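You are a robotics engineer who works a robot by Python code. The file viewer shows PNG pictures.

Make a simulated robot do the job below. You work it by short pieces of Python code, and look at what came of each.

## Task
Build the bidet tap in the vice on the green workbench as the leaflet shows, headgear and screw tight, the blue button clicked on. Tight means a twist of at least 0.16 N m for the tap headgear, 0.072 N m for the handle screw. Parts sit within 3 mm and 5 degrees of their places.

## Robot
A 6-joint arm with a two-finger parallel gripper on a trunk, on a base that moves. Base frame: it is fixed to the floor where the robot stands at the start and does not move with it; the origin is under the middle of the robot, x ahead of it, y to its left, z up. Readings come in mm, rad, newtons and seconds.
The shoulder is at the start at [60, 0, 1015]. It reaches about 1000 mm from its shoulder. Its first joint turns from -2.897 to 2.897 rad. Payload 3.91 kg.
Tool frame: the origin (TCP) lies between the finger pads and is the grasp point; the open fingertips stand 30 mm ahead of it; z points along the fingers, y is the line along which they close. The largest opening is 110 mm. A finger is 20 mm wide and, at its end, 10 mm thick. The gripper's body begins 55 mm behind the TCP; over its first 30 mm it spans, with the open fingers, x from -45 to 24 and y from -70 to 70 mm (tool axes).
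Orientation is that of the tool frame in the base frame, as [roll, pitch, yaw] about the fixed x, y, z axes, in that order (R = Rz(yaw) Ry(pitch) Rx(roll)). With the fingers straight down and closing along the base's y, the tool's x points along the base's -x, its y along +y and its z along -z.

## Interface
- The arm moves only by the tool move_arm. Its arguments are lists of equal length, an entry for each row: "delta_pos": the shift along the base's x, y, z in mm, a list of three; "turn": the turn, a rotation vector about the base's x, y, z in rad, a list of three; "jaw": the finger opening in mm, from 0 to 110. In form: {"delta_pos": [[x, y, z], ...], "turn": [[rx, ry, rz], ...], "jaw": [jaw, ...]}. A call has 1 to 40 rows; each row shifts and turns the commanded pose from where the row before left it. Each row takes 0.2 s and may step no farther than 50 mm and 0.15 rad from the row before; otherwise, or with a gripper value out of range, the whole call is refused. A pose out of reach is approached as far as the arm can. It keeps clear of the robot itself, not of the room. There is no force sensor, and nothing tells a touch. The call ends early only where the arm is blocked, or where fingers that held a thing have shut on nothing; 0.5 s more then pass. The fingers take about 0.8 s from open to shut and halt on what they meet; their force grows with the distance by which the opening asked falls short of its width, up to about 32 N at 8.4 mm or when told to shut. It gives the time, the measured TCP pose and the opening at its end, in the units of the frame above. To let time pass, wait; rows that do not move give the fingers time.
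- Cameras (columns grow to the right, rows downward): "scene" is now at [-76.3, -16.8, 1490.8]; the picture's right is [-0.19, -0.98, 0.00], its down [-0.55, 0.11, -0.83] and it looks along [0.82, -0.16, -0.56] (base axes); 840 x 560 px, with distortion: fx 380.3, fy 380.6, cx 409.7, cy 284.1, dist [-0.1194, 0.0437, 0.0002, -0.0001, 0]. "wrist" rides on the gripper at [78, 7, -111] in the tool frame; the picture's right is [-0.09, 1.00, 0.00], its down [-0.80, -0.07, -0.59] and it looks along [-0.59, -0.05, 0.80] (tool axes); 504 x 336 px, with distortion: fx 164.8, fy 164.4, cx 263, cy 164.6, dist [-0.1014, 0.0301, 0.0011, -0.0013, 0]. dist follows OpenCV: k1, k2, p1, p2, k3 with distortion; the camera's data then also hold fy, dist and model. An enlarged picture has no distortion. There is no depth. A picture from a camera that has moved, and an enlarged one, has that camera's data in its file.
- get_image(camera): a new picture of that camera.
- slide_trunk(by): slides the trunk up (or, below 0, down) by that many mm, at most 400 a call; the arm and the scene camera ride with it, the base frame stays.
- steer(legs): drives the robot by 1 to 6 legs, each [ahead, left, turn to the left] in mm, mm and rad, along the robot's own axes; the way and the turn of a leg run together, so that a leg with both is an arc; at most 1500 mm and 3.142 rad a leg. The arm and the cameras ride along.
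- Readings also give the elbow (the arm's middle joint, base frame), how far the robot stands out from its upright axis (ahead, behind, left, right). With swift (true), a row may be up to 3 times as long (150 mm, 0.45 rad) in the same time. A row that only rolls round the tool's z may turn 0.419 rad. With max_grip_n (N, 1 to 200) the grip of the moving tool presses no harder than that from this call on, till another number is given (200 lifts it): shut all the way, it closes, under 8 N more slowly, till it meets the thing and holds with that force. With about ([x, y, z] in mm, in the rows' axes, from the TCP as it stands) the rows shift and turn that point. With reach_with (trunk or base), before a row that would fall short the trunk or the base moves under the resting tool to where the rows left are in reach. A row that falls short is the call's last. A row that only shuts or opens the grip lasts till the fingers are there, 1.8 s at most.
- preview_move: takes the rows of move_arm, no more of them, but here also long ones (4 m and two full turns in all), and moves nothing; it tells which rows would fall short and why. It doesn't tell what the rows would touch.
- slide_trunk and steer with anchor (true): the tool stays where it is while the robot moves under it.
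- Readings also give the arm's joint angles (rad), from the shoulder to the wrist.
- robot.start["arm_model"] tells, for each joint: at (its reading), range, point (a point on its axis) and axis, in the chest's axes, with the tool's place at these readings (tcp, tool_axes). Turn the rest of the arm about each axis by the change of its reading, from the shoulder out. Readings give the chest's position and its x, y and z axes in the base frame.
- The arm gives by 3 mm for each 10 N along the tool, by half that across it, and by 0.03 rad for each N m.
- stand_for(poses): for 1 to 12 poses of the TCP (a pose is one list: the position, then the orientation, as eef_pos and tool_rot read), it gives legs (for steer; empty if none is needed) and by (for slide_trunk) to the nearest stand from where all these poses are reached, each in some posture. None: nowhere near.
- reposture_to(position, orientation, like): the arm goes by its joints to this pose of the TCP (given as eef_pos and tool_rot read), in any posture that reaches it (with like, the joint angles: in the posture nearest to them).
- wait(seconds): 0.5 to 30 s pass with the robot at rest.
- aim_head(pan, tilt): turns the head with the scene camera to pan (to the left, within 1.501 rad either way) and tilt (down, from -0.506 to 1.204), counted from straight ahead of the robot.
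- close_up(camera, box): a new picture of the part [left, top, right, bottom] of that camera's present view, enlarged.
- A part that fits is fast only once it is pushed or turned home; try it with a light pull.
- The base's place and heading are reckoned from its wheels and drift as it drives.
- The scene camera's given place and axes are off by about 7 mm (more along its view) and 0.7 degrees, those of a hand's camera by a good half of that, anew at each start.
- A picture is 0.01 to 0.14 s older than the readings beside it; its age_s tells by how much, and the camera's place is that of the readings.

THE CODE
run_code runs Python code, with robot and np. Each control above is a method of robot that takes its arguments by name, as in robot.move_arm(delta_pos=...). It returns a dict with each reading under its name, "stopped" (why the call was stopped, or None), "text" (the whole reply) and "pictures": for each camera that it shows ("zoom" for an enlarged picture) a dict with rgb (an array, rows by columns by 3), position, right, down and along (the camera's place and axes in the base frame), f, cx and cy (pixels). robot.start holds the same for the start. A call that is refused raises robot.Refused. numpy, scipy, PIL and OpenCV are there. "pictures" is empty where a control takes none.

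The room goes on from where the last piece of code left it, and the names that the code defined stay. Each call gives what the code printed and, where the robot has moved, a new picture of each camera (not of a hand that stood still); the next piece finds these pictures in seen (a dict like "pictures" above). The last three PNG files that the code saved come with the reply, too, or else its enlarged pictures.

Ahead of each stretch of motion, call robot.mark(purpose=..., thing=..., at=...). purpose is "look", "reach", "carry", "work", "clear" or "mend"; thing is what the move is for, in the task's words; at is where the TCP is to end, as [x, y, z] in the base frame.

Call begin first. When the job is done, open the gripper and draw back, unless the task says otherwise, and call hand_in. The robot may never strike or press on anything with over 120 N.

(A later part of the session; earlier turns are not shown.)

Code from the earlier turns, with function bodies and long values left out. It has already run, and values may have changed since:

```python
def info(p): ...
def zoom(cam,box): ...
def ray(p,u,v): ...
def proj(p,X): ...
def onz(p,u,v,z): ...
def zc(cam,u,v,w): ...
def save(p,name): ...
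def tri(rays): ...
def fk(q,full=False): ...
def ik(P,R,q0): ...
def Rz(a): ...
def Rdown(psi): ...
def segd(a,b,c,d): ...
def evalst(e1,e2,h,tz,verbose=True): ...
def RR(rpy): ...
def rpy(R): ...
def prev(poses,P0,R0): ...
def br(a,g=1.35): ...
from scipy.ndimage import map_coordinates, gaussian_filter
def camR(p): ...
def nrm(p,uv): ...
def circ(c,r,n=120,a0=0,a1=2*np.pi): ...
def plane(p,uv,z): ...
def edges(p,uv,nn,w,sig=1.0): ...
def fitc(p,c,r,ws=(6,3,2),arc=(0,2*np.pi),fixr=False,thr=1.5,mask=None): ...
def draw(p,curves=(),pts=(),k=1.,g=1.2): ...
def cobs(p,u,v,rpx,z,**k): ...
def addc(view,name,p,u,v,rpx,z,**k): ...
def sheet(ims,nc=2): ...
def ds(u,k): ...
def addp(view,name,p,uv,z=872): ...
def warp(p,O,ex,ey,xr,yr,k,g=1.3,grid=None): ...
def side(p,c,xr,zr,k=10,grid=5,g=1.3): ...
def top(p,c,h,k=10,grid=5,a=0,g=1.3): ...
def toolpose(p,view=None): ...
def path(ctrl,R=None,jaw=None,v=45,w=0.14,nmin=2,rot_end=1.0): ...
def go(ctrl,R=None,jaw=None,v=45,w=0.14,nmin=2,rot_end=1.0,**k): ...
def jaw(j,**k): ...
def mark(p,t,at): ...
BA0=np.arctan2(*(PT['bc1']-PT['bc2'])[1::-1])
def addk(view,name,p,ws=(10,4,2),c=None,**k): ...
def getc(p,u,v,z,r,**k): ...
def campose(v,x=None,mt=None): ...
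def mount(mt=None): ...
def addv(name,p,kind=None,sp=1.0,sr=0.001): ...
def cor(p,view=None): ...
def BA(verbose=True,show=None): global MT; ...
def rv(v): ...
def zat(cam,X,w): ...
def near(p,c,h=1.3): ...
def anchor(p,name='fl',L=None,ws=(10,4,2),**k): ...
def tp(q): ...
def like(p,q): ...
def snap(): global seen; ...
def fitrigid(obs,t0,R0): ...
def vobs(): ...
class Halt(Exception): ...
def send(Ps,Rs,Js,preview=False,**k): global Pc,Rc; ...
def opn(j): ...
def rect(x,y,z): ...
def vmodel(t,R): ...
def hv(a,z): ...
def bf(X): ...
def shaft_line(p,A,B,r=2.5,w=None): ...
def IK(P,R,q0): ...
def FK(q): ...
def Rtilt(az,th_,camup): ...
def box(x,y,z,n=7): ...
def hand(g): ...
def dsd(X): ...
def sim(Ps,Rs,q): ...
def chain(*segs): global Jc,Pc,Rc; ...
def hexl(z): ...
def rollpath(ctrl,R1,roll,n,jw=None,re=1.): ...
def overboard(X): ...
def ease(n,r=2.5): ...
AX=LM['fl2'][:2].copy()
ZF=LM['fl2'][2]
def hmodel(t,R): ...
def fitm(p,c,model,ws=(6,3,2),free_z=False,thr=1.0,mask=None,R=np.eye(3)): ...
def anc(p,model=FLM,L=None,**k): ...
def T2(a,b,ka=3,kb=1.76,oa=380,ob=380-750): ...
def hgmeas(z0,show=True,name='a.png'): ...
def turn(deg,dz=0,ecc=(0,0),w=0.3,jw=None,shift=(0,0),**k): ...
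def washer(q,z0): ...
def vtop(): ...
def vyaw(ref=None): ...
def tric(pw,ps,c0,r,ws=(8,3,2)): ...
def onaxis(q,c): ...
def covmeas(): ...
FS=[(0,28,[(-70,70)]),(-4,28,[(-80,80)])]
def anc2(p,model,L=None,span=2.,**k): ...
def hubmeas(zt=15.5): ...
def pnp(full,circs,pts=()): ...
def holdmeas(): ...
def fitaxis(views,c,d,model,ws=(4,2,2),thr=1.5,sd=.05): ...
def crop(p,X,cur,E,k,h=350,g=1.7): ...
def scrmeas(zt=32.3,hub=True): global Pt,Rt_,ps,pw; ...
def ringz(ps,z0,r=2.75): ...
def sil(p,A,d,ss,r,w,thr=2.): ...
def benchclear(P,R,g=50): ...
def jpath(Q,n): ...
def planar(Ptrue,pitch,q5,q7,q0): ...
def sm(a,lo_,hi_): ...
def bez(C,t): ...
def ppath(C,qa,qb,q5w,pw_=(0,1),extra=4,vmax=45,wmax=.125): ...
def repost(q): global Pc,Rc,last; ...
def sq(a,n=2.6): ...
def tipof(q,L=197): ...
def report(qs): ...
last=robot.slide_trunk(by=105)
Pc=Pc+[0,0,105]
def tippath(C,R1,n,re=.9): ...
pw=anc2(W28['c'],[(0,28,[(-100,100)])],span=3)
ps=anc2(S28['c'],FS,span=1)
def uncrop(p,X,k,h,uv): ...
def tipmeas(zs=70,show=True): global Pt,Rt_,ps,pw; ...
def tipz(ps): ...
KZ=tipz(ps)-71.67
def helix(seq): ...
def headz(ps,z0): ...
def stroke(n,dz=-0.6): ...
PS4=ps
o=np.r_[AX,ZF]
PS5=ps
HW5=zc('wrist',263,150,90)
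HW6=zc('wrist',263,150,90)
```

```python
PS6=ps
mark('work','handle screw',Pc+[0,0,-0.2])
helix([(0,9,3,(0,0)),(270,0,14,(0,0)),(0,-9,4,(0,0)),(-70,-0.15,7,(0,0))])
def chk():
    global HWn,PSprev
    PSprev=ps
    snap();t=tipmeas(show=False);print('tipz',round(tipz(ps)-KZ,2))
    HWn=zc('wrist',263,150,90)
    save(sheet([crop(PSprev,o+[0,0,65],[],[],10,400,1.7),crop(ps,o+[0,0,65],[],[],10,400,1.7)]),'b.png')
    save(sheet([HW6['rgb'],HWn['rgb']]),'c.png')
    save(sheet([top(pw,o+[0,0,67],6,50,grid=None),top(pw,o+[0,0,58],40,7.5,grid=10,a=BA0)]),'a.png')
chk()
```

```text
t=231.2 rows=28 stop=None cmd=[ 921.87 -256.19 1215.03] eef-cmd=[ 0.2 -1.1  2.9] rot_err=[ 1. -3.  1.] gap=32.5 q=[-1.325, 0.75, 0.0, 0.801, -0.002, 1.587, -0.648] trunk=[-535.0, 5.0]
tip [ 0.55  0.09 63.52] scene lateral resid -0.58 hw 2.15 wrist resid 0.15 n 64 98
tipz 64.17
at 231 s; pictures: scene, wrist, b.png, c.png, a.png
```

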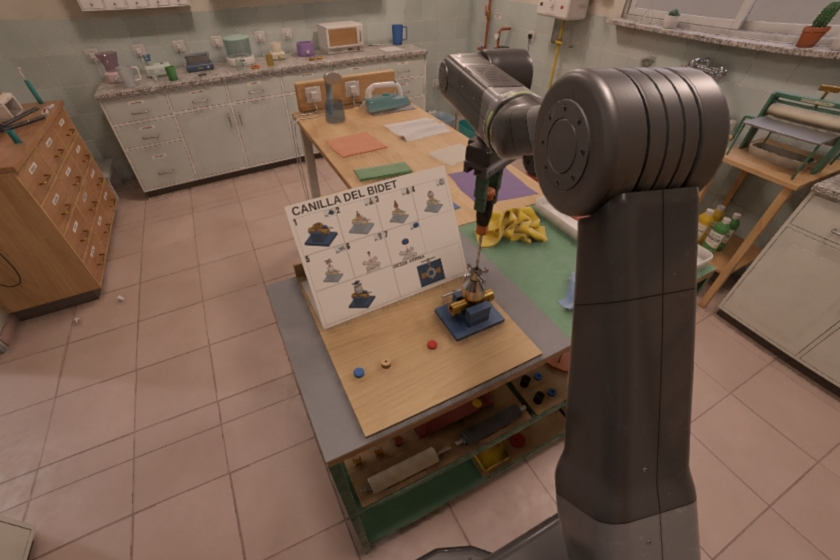

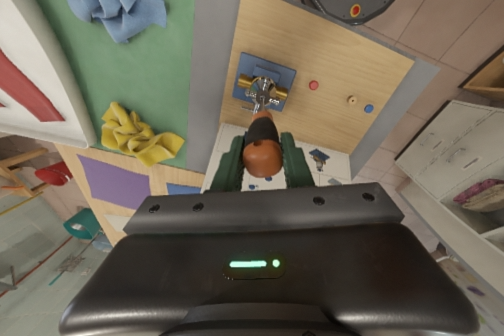

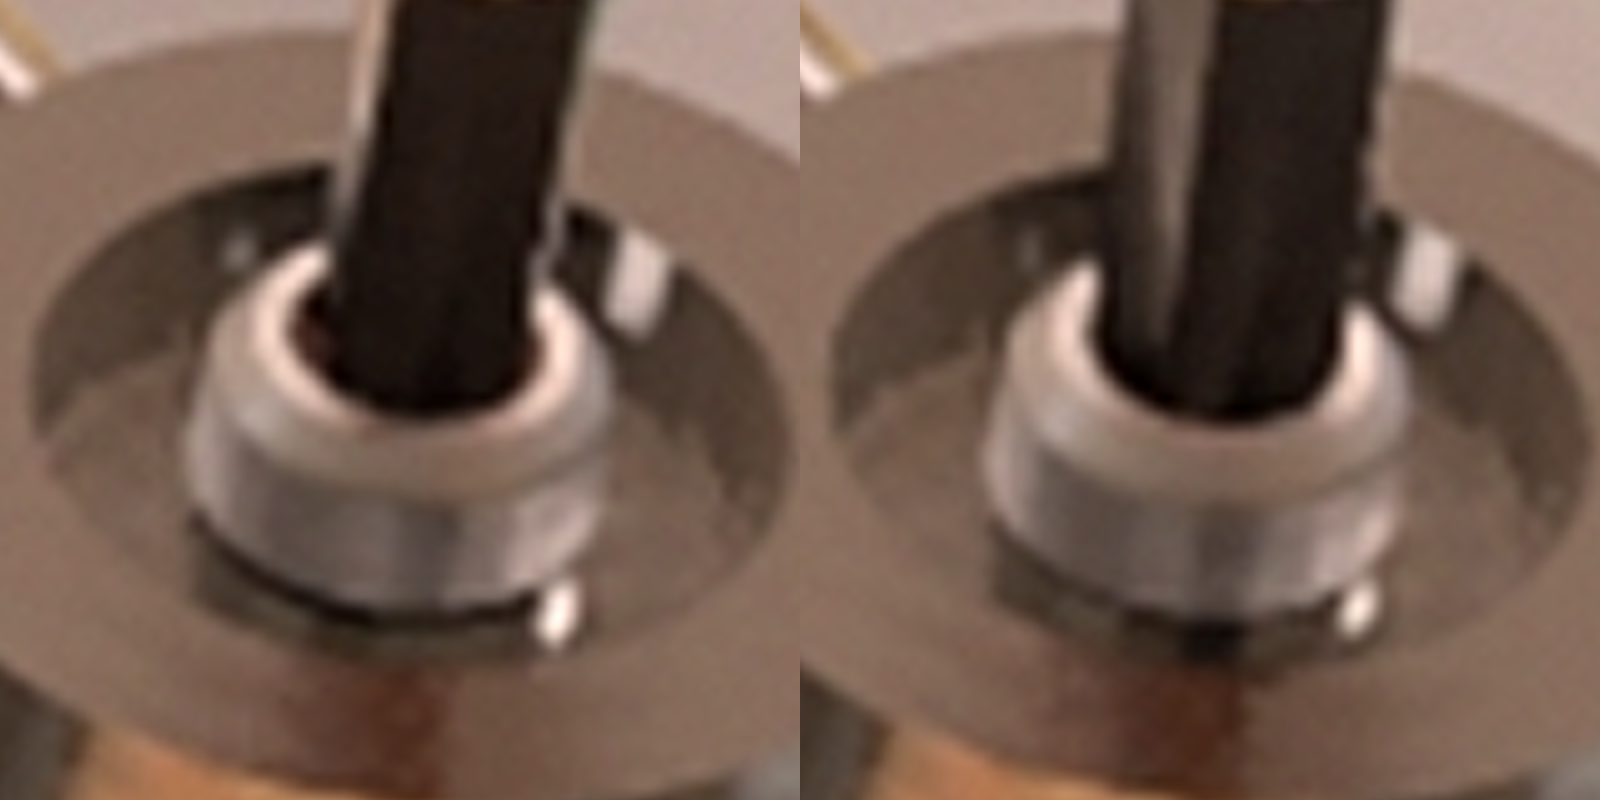

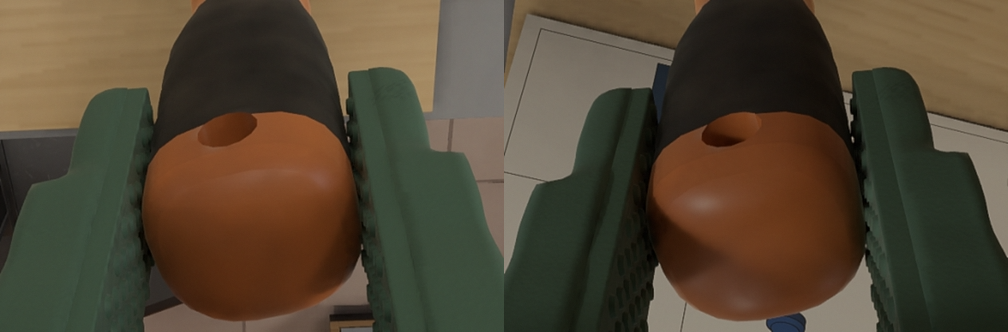

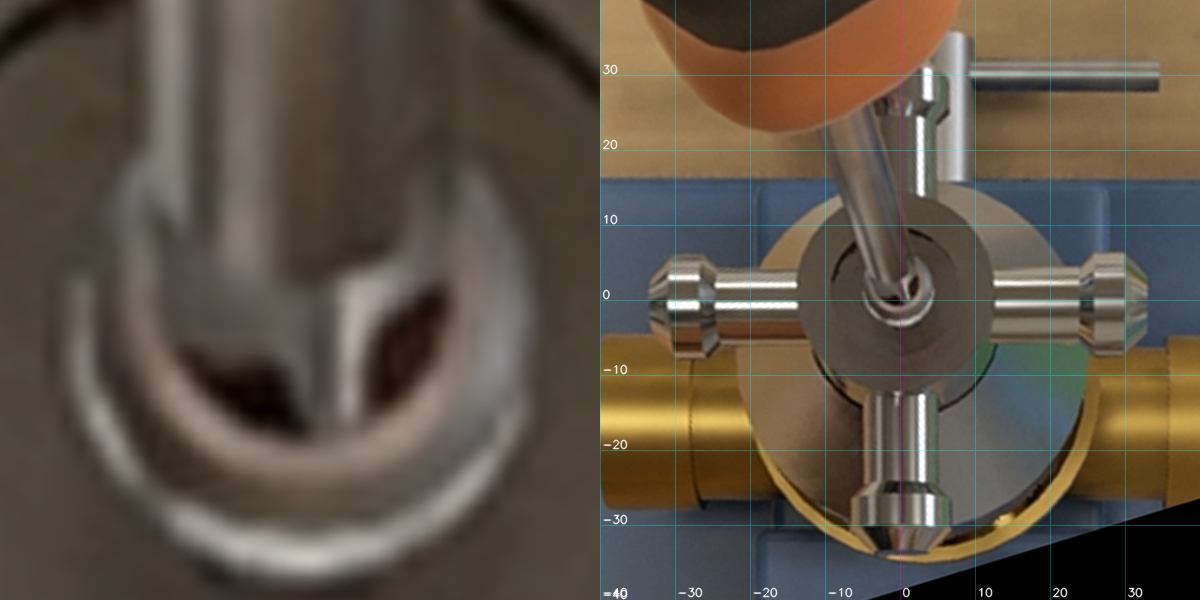

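```python
mark('work','handle screw',Pc+[0,0,-2])
helix([(-25,-2,5,(0,0))])
chk()
```

```text
t=232.7 rows=5 stop=None cmd=[ 922.45 -255.61 1213.03] eef-cmd=[-0.4 -1.9  4.8] rot_err=[ 5. -8.  1.] gap=32.5 q=[-1.325, 0.75, 0.0, 0.805, -0.003, 1.581, -0.213] trunk=[-535.0, 5.0]
tip [ 0.4  -0.33 64.05] scene lateral resid 0.59 hw 2.1 wrist resid -0.28 n 63 96
tipz 64.07
at 233 s; pictures: scene, wrist, b.png, c.png, a.png
```

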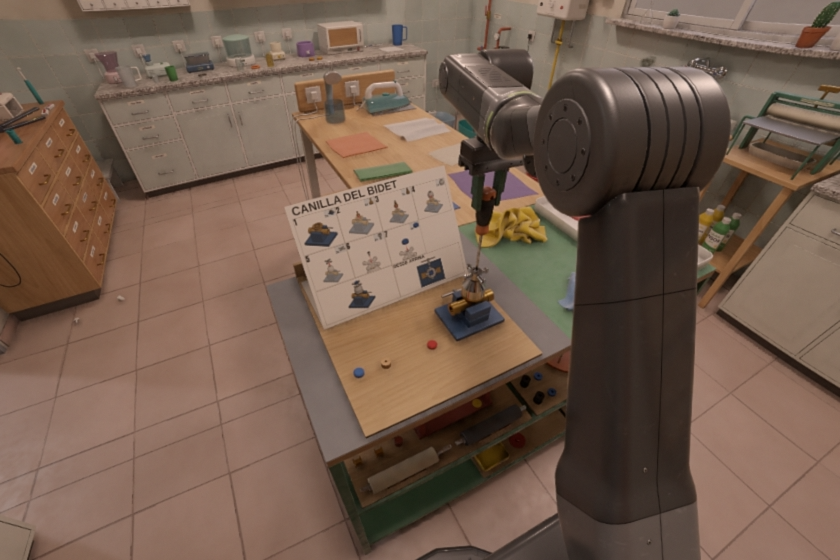

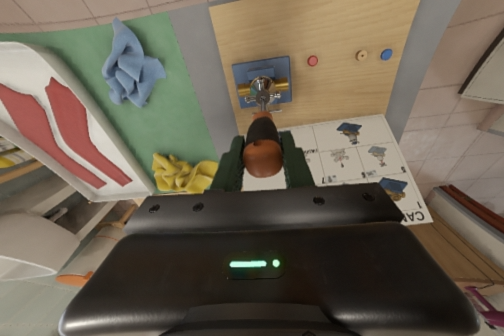

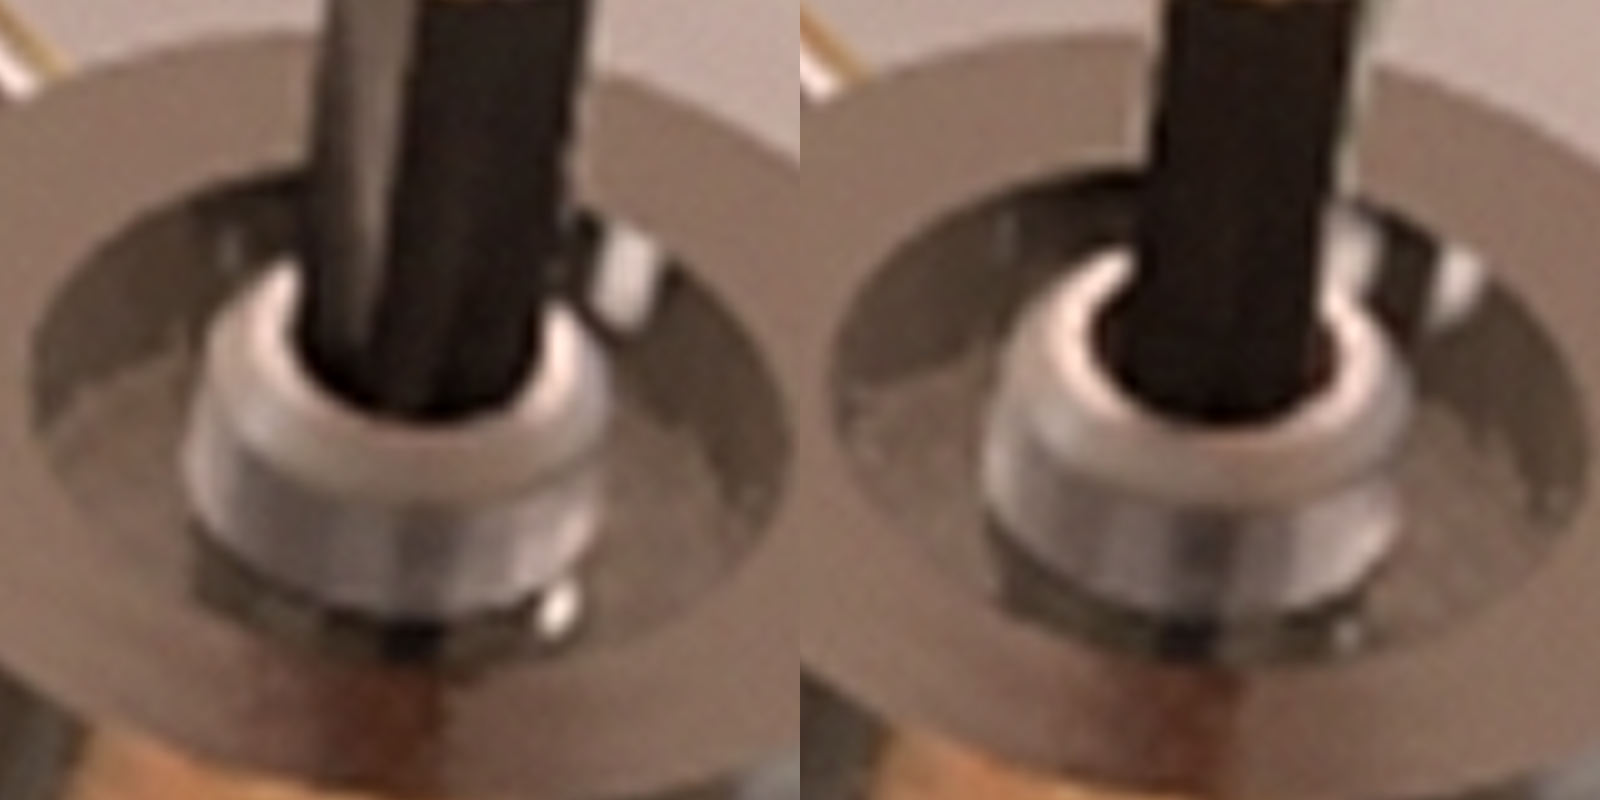

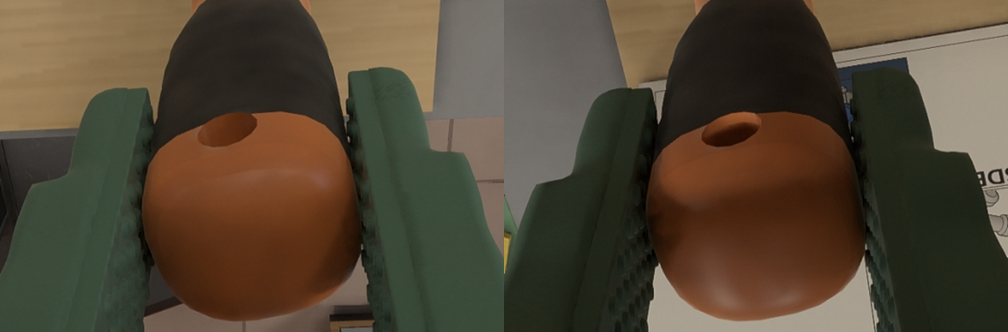

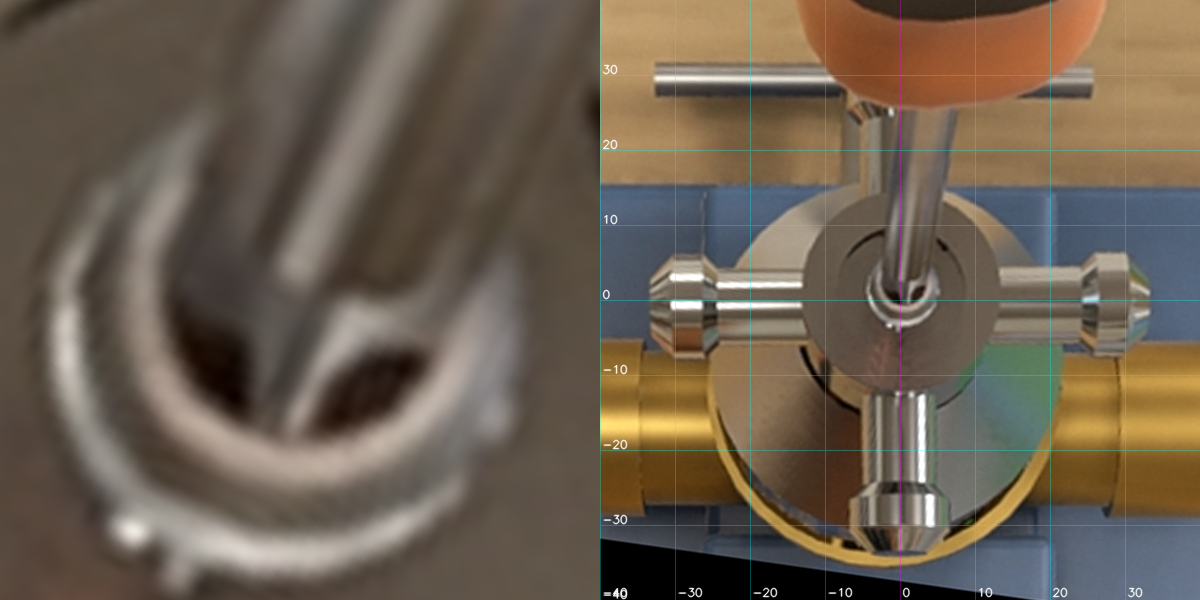

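```python
mark('work','handle screw',Pc)
helix([(-25,-0.1,5,(0,0))])
chk()
```

```text
t=234.0 rows=5 stop=None cmd=[ 923.23 -255.34 1212.93] eef-cmd=[ 2.2 -3.   5.2] rot_err=[1. 1. 1.] gap=32.5 q=[-1.321, 0.757, 0.0, 0.791, 0.002, 1.592, 0.22] trunk=[-535.0, 5.0]
tip [ 0.15 -0.46 65.17] scene lateral resid 0.51 hw 2.88 wrist resid -0.15 n 53 97
tipz 64.17
at 234 s; pictures: scene, wrist, b.png, c.png, a.png
```

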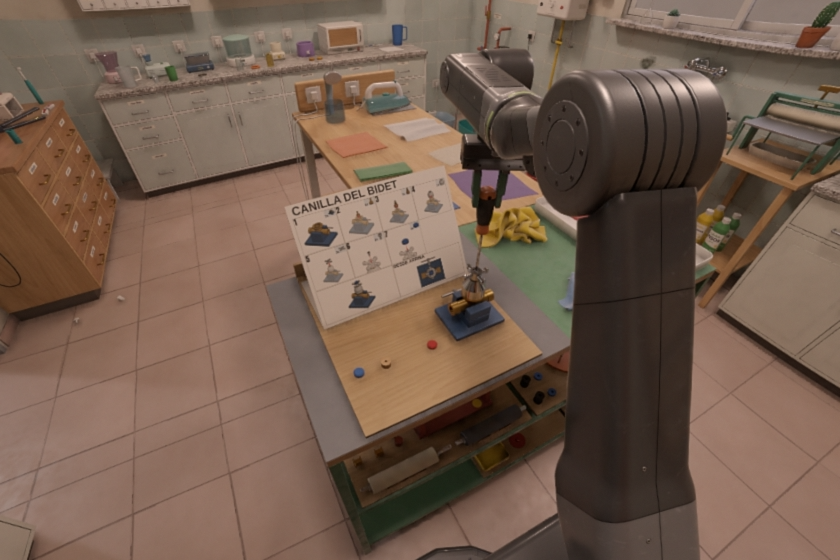

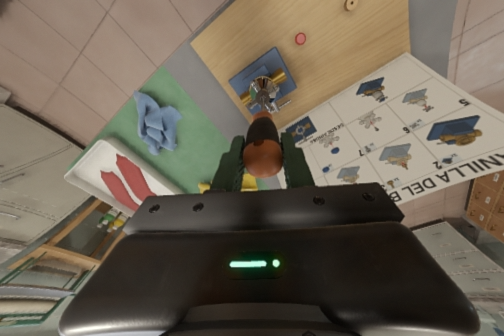

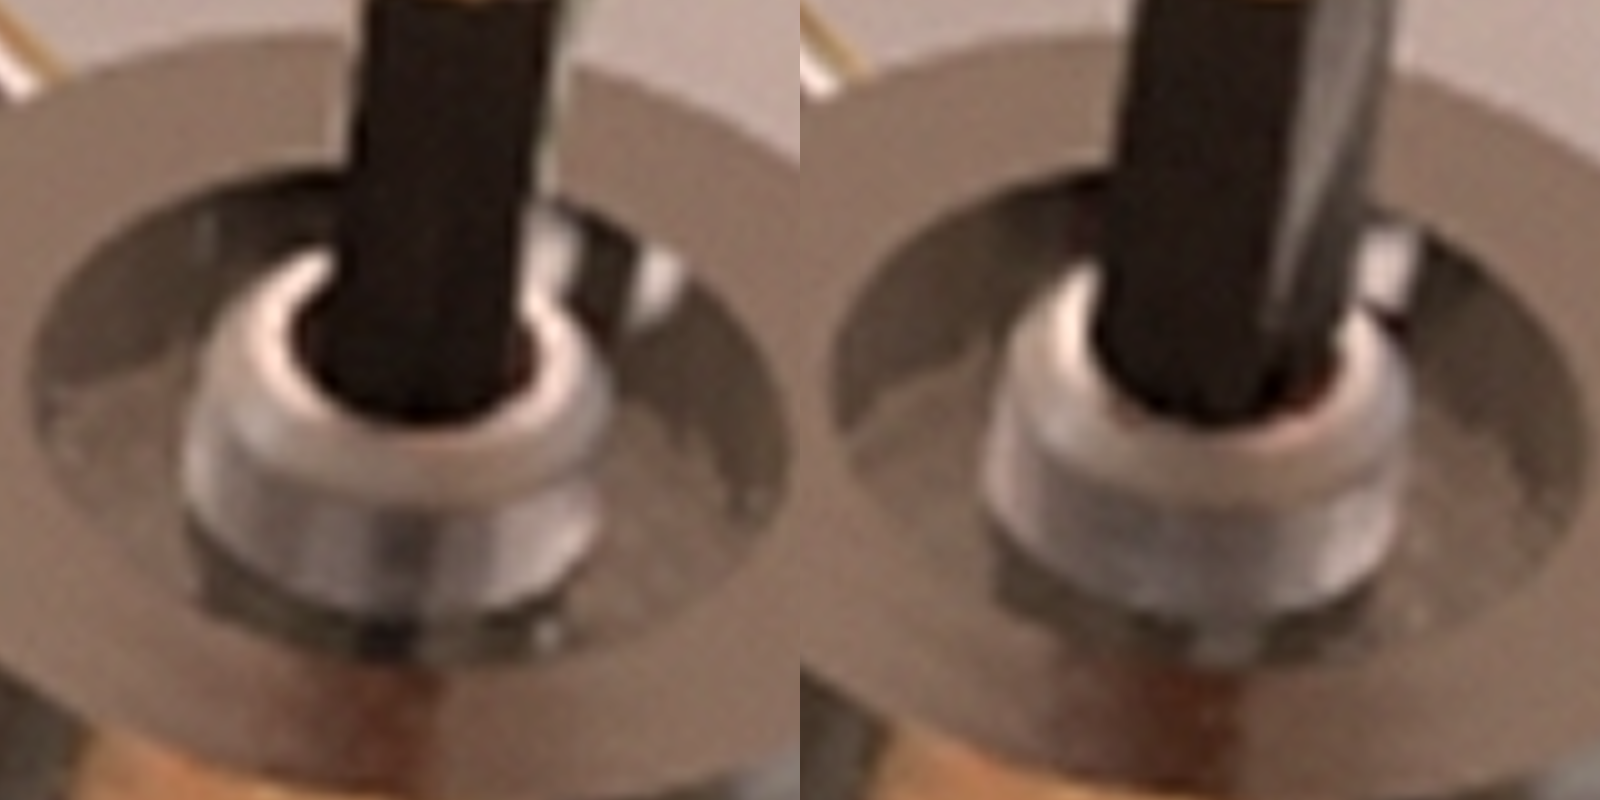

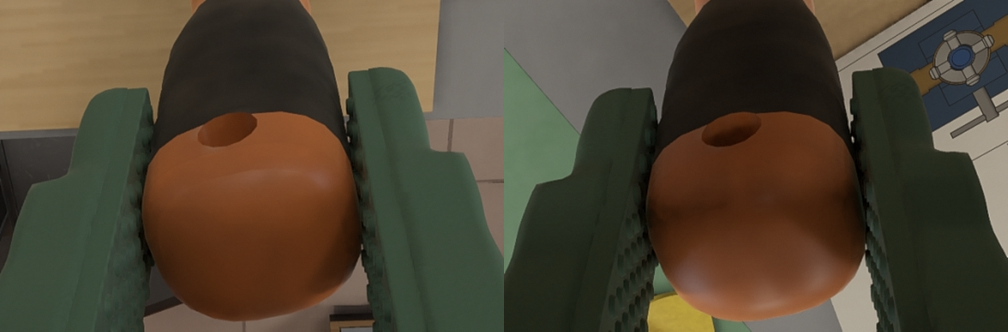

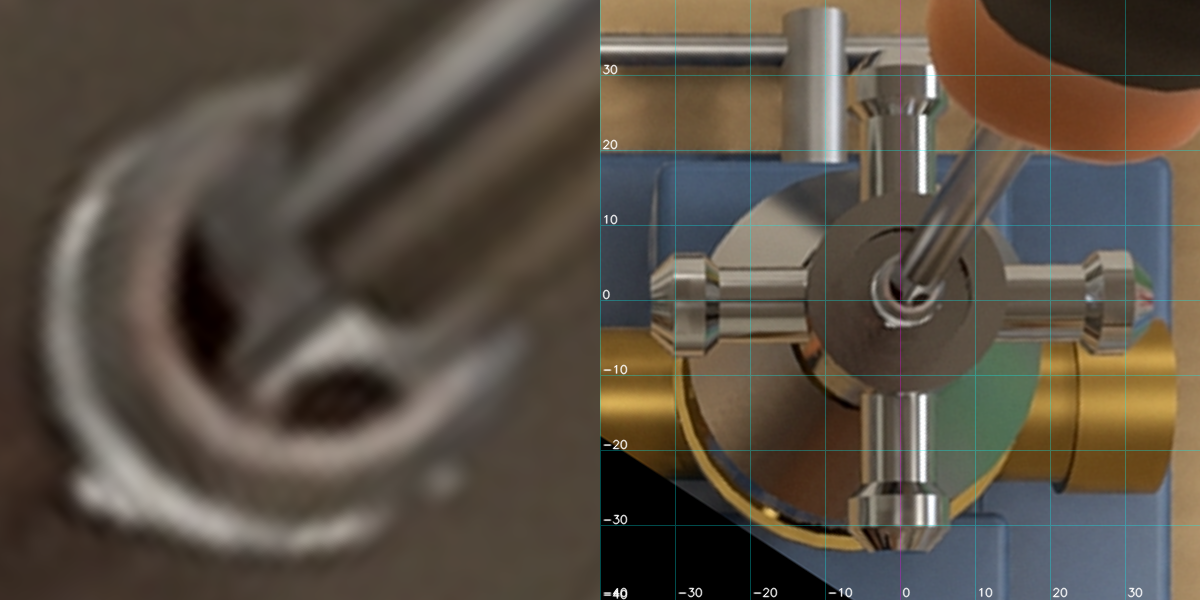

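```python
mark('work','handle screw',Pc)
helix([(-25,-0.05,5,(0,0))])
chk()
```

```text
t=235.3 rows=5 stop=None cmd=[ 924.04 -255.42 1212.88] eef-cmd=[ 1.  -0.7  6.6] rot_err=[2. 1. 0.] gap=32.5 q=[-1.319, 0.757, 0.0, 0.789, 0.002, 1.592, 0.654] trunk=[-535.0, 5.0]
tip [-0.06 -0.53 64.52] scene lateral resid 0.43 hw 3.04 wrist resid -0.44 n 58 98
tipz 64.22
at 235 s; pictures: scene, wrist, b.png, c.png, a.png
```

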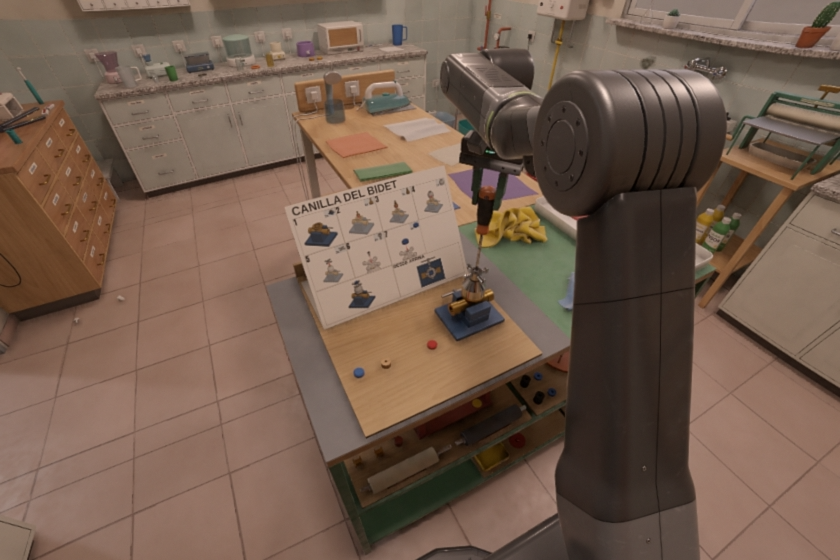

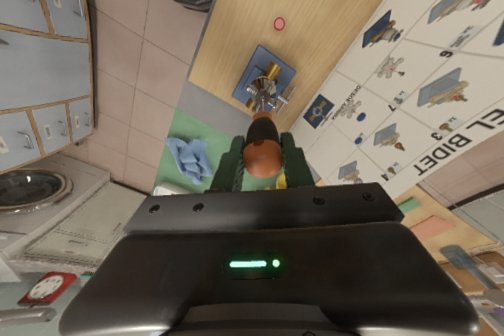

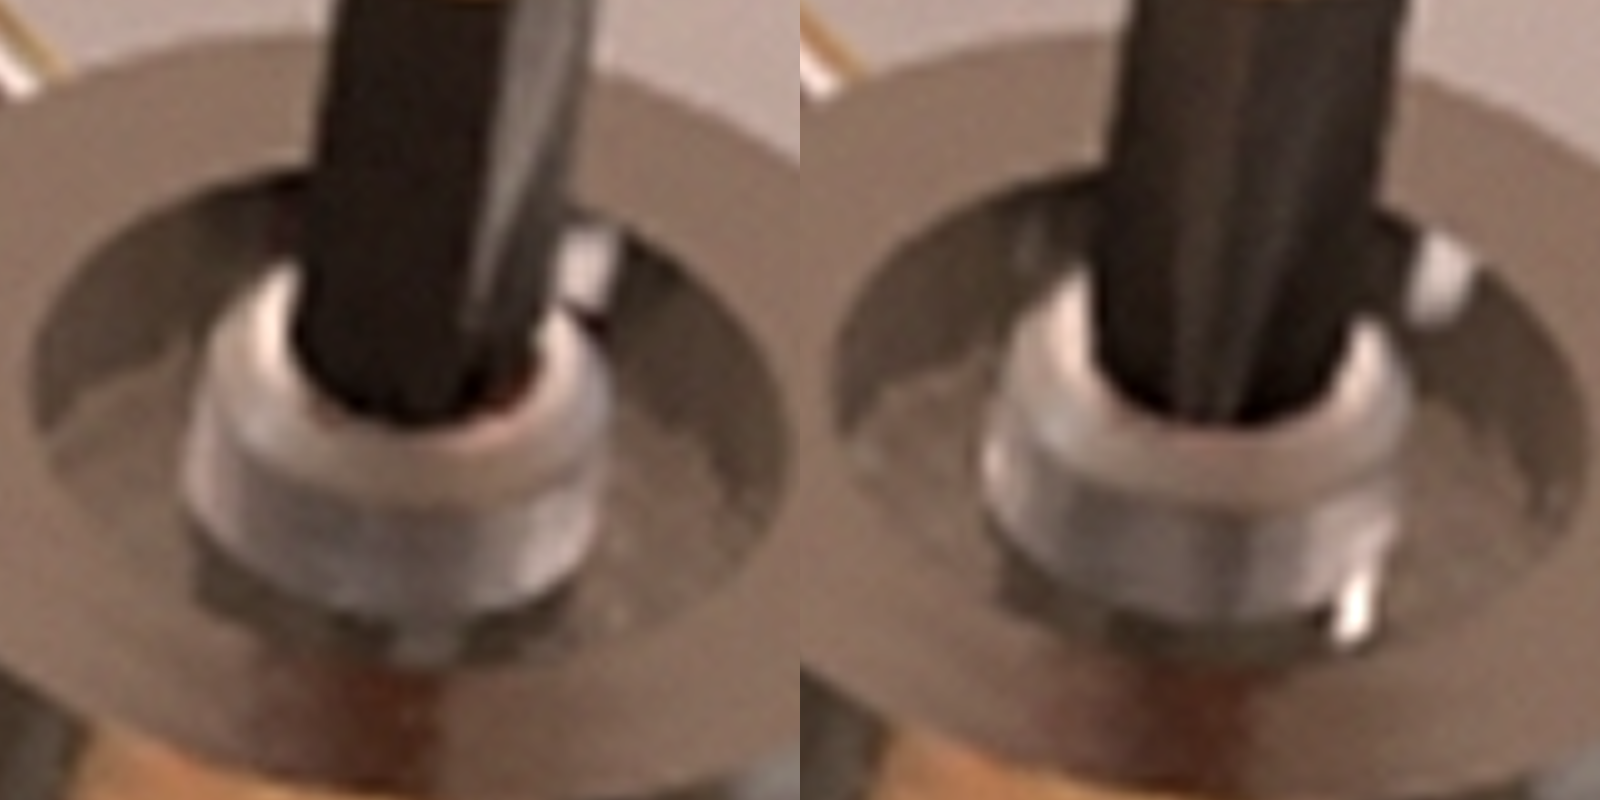

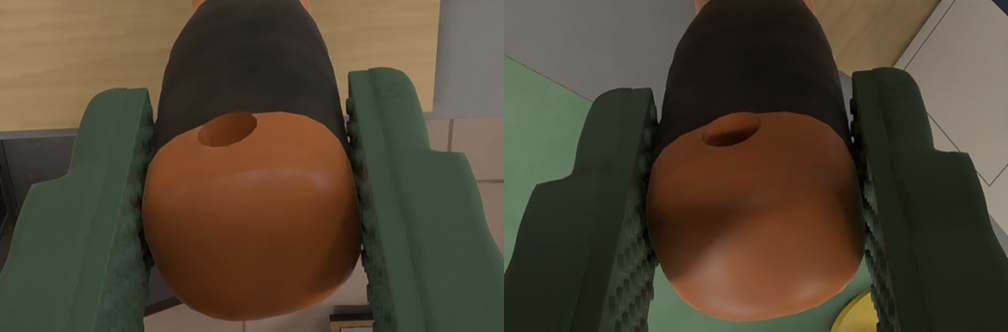

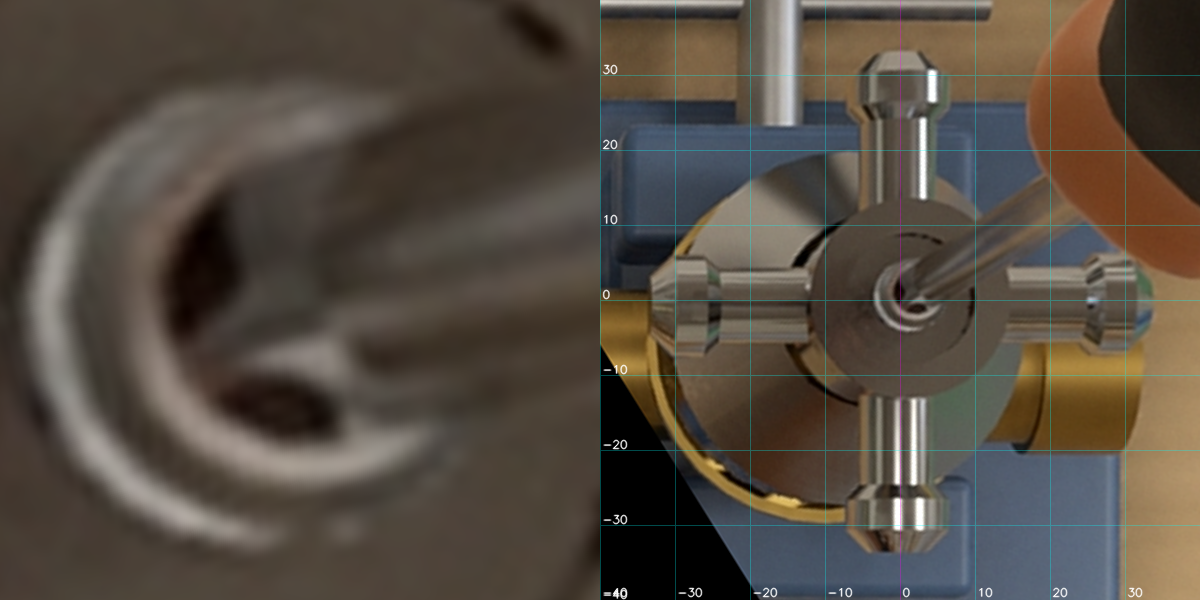

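```python
mark('work','handle screw',Pc)
helix([(-25,-0.05,5,(0,0))])
chk()
```

```text
t=236.6 rows=5 stop=None cmd=[ 924.75 -255.83 1212.83] eef-cmd=[ 0.8 -0.4  6.7] rot_err=[-1.  0.  1.] gap=32.5 q=[-1.319, 0.759, 0.0, 0.789, 0.0, 1.593, 1.091] trunk=[-535.0, 5.0]
tip [-0.32 -0.44 63.84] scene lateral resid -0.42 hw 2.0 wrist resid 0.25 n 64 97
tipz 64.17
at 237 s; pictures: scene, wrist, b.png, c.png, a.png
```

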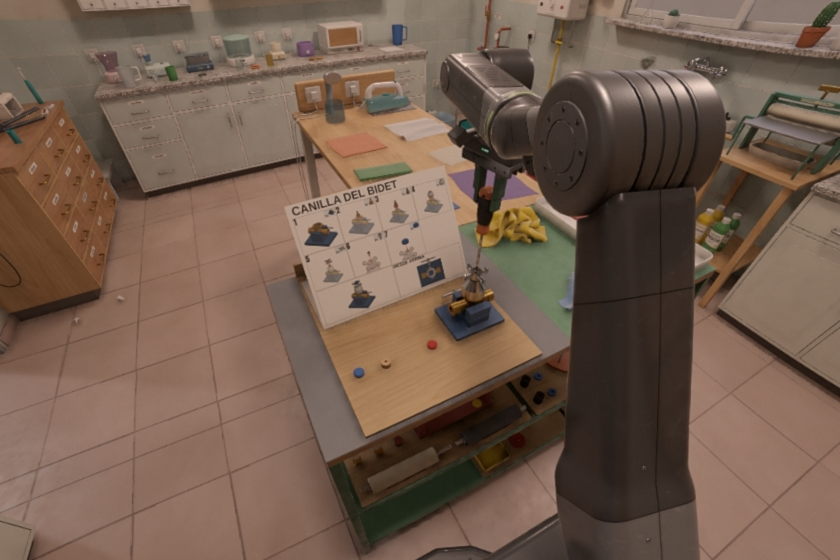

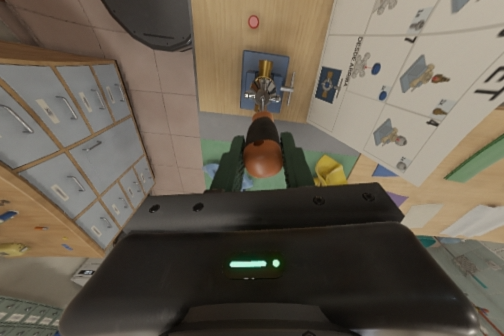

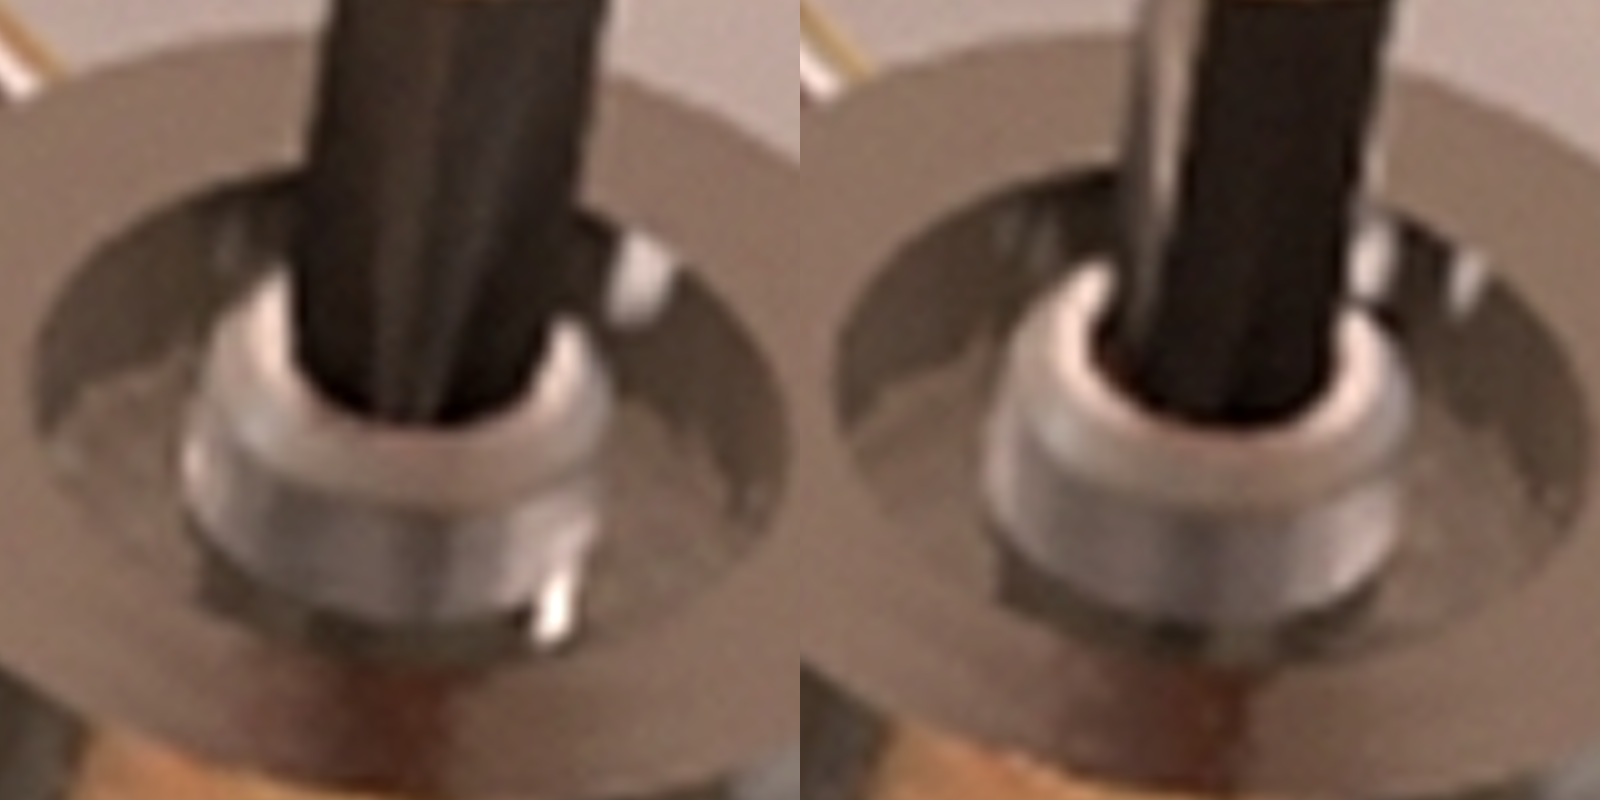

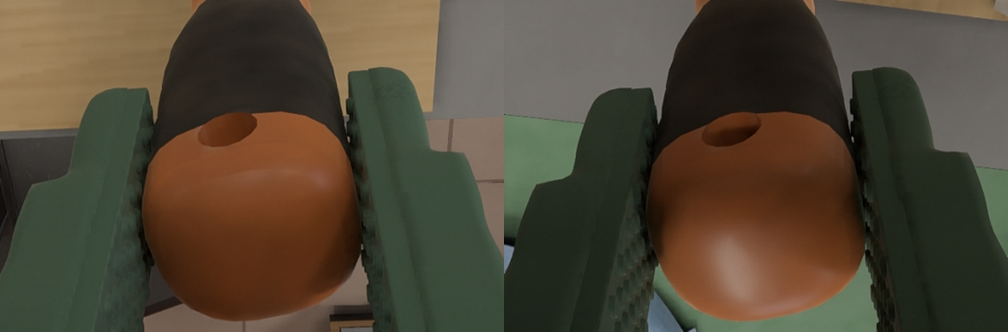

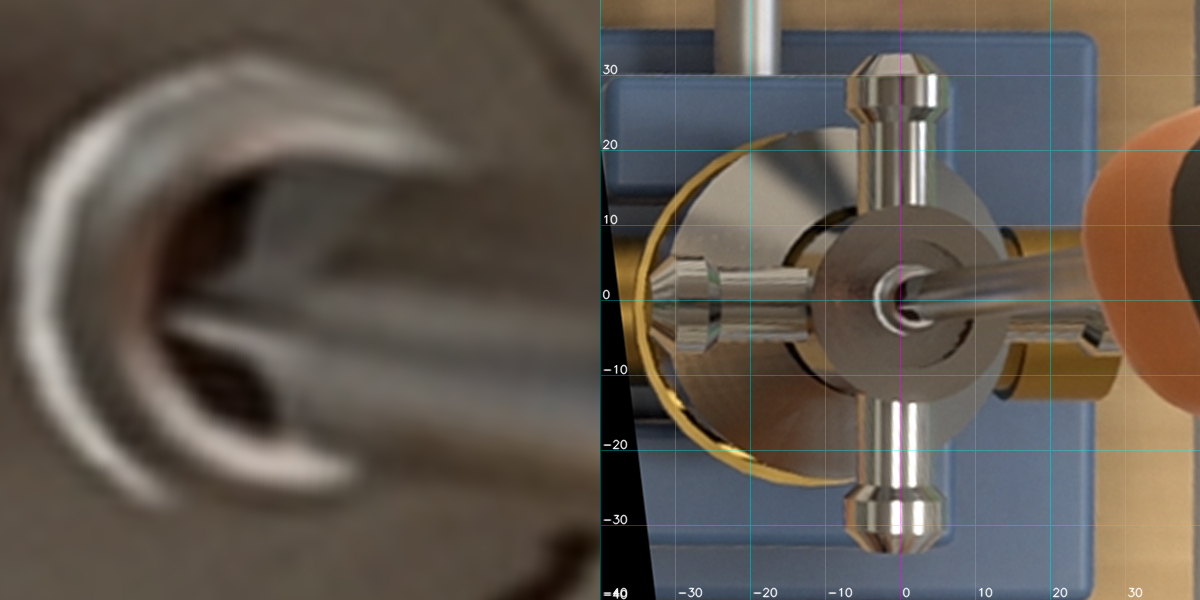

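```python
def hfine(p):
    # near rim of the head's recess (dark->light) and the hub's far/near rim as reference
    k=50;im=side(p,AX,(-1.0,1.0),(ZF+62,ZF+67),k,grid=None,g=1).astype(float).mean((1,2))
    im=gaussian_filter(im,2);g=im[1:]-im[:-1];i=g.argmax();w=np.clip(g[max(0,i-20):i+21]-0.3*g[i],0,None);ii=np.arange(max(0,i-20),max(0,i-20)+len(w))
    return 67-((w*ii).sum()/w.sum()+.5)/k
for nme,p in [('-270',PS4),('0',PS5),('20',PS6),('165',PSprev),('190',ps)]:
    print(nme,round(hfine(p),3))
import io,contextlib
def hnow(n=4):
    v=[]
    for i in range(n):
        with contextlib.redirect_stdout(io.StringIO()):
            p=anc2(zc('scene',477,274,84),FS,span=1)
        v.append(hfine(p))
    return np.round(v,3)
print(hnow())
```

```text
-270 65.274
0 64.757
20 64.664
165 64.348
190 64.313
[64.318 64.317 64.303 64.307]
at 237 s; pictures: 492_zoom.png, 493_zoom.png, 494_zoom.png
```

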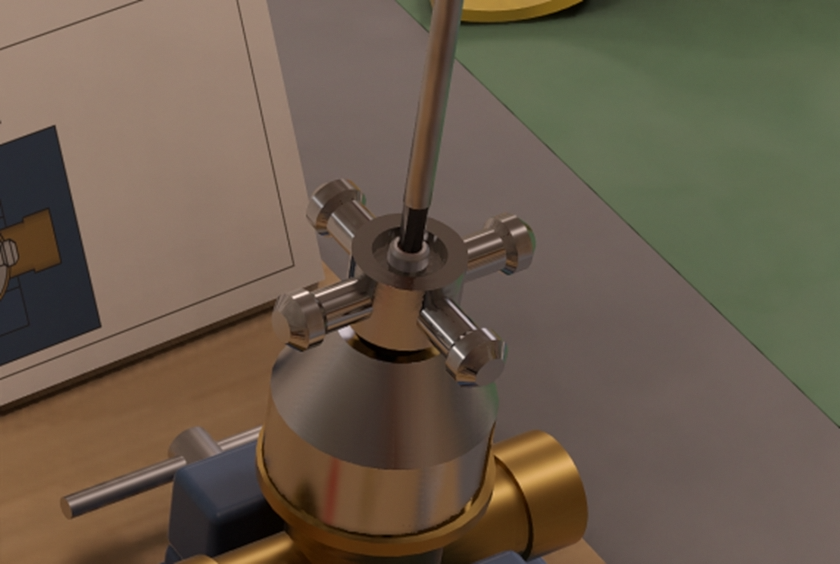

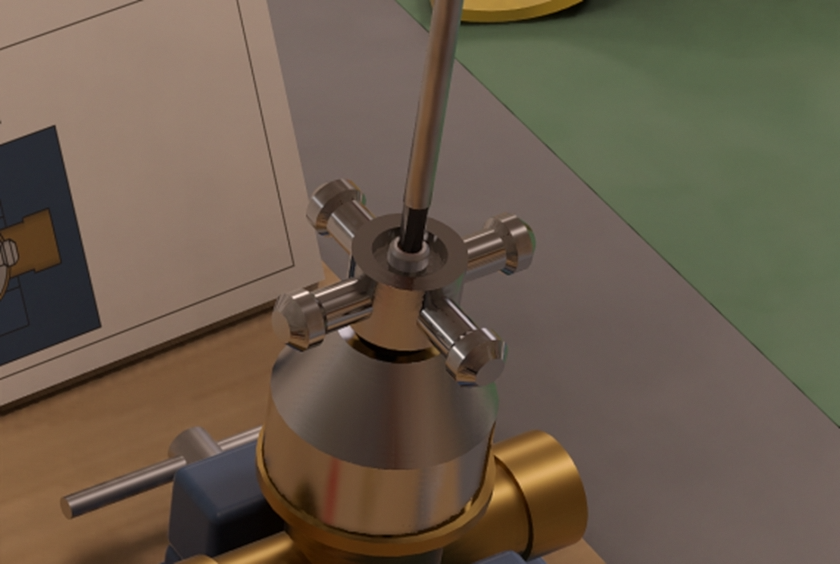

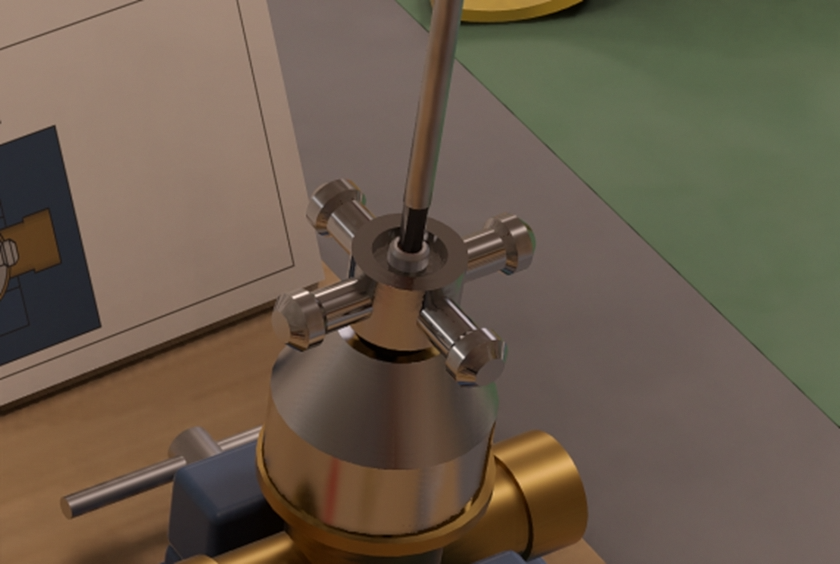

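```python
mark('work','handle screw',Pc)
helix([(-30,-0.05,5,(0,0))])
print(hnow());chk()
```

```text
t=238.0 rows=5 stop=None cmd=[ 925.26 -256.66 1212.78] eef-cmd=[ 1.7 -1.1  6.2] rot_err=[-2.  0. -0.] gap=32.5 q=[-1.318, 0.759, 0.0, 0.787, 0.002, 1.595, 1.613] trunk=[-535.0, 5.0]
[64.215 64.228 64.211 64.215]
tip [-0.45 -0.38 63.43] scene lateral resid 0.55 hw 2.06 wrist resid 0.69 n 56 97
tipz 64.12
at 238 s; pictures: scene, wrist, b.png, c.png, a.png
```

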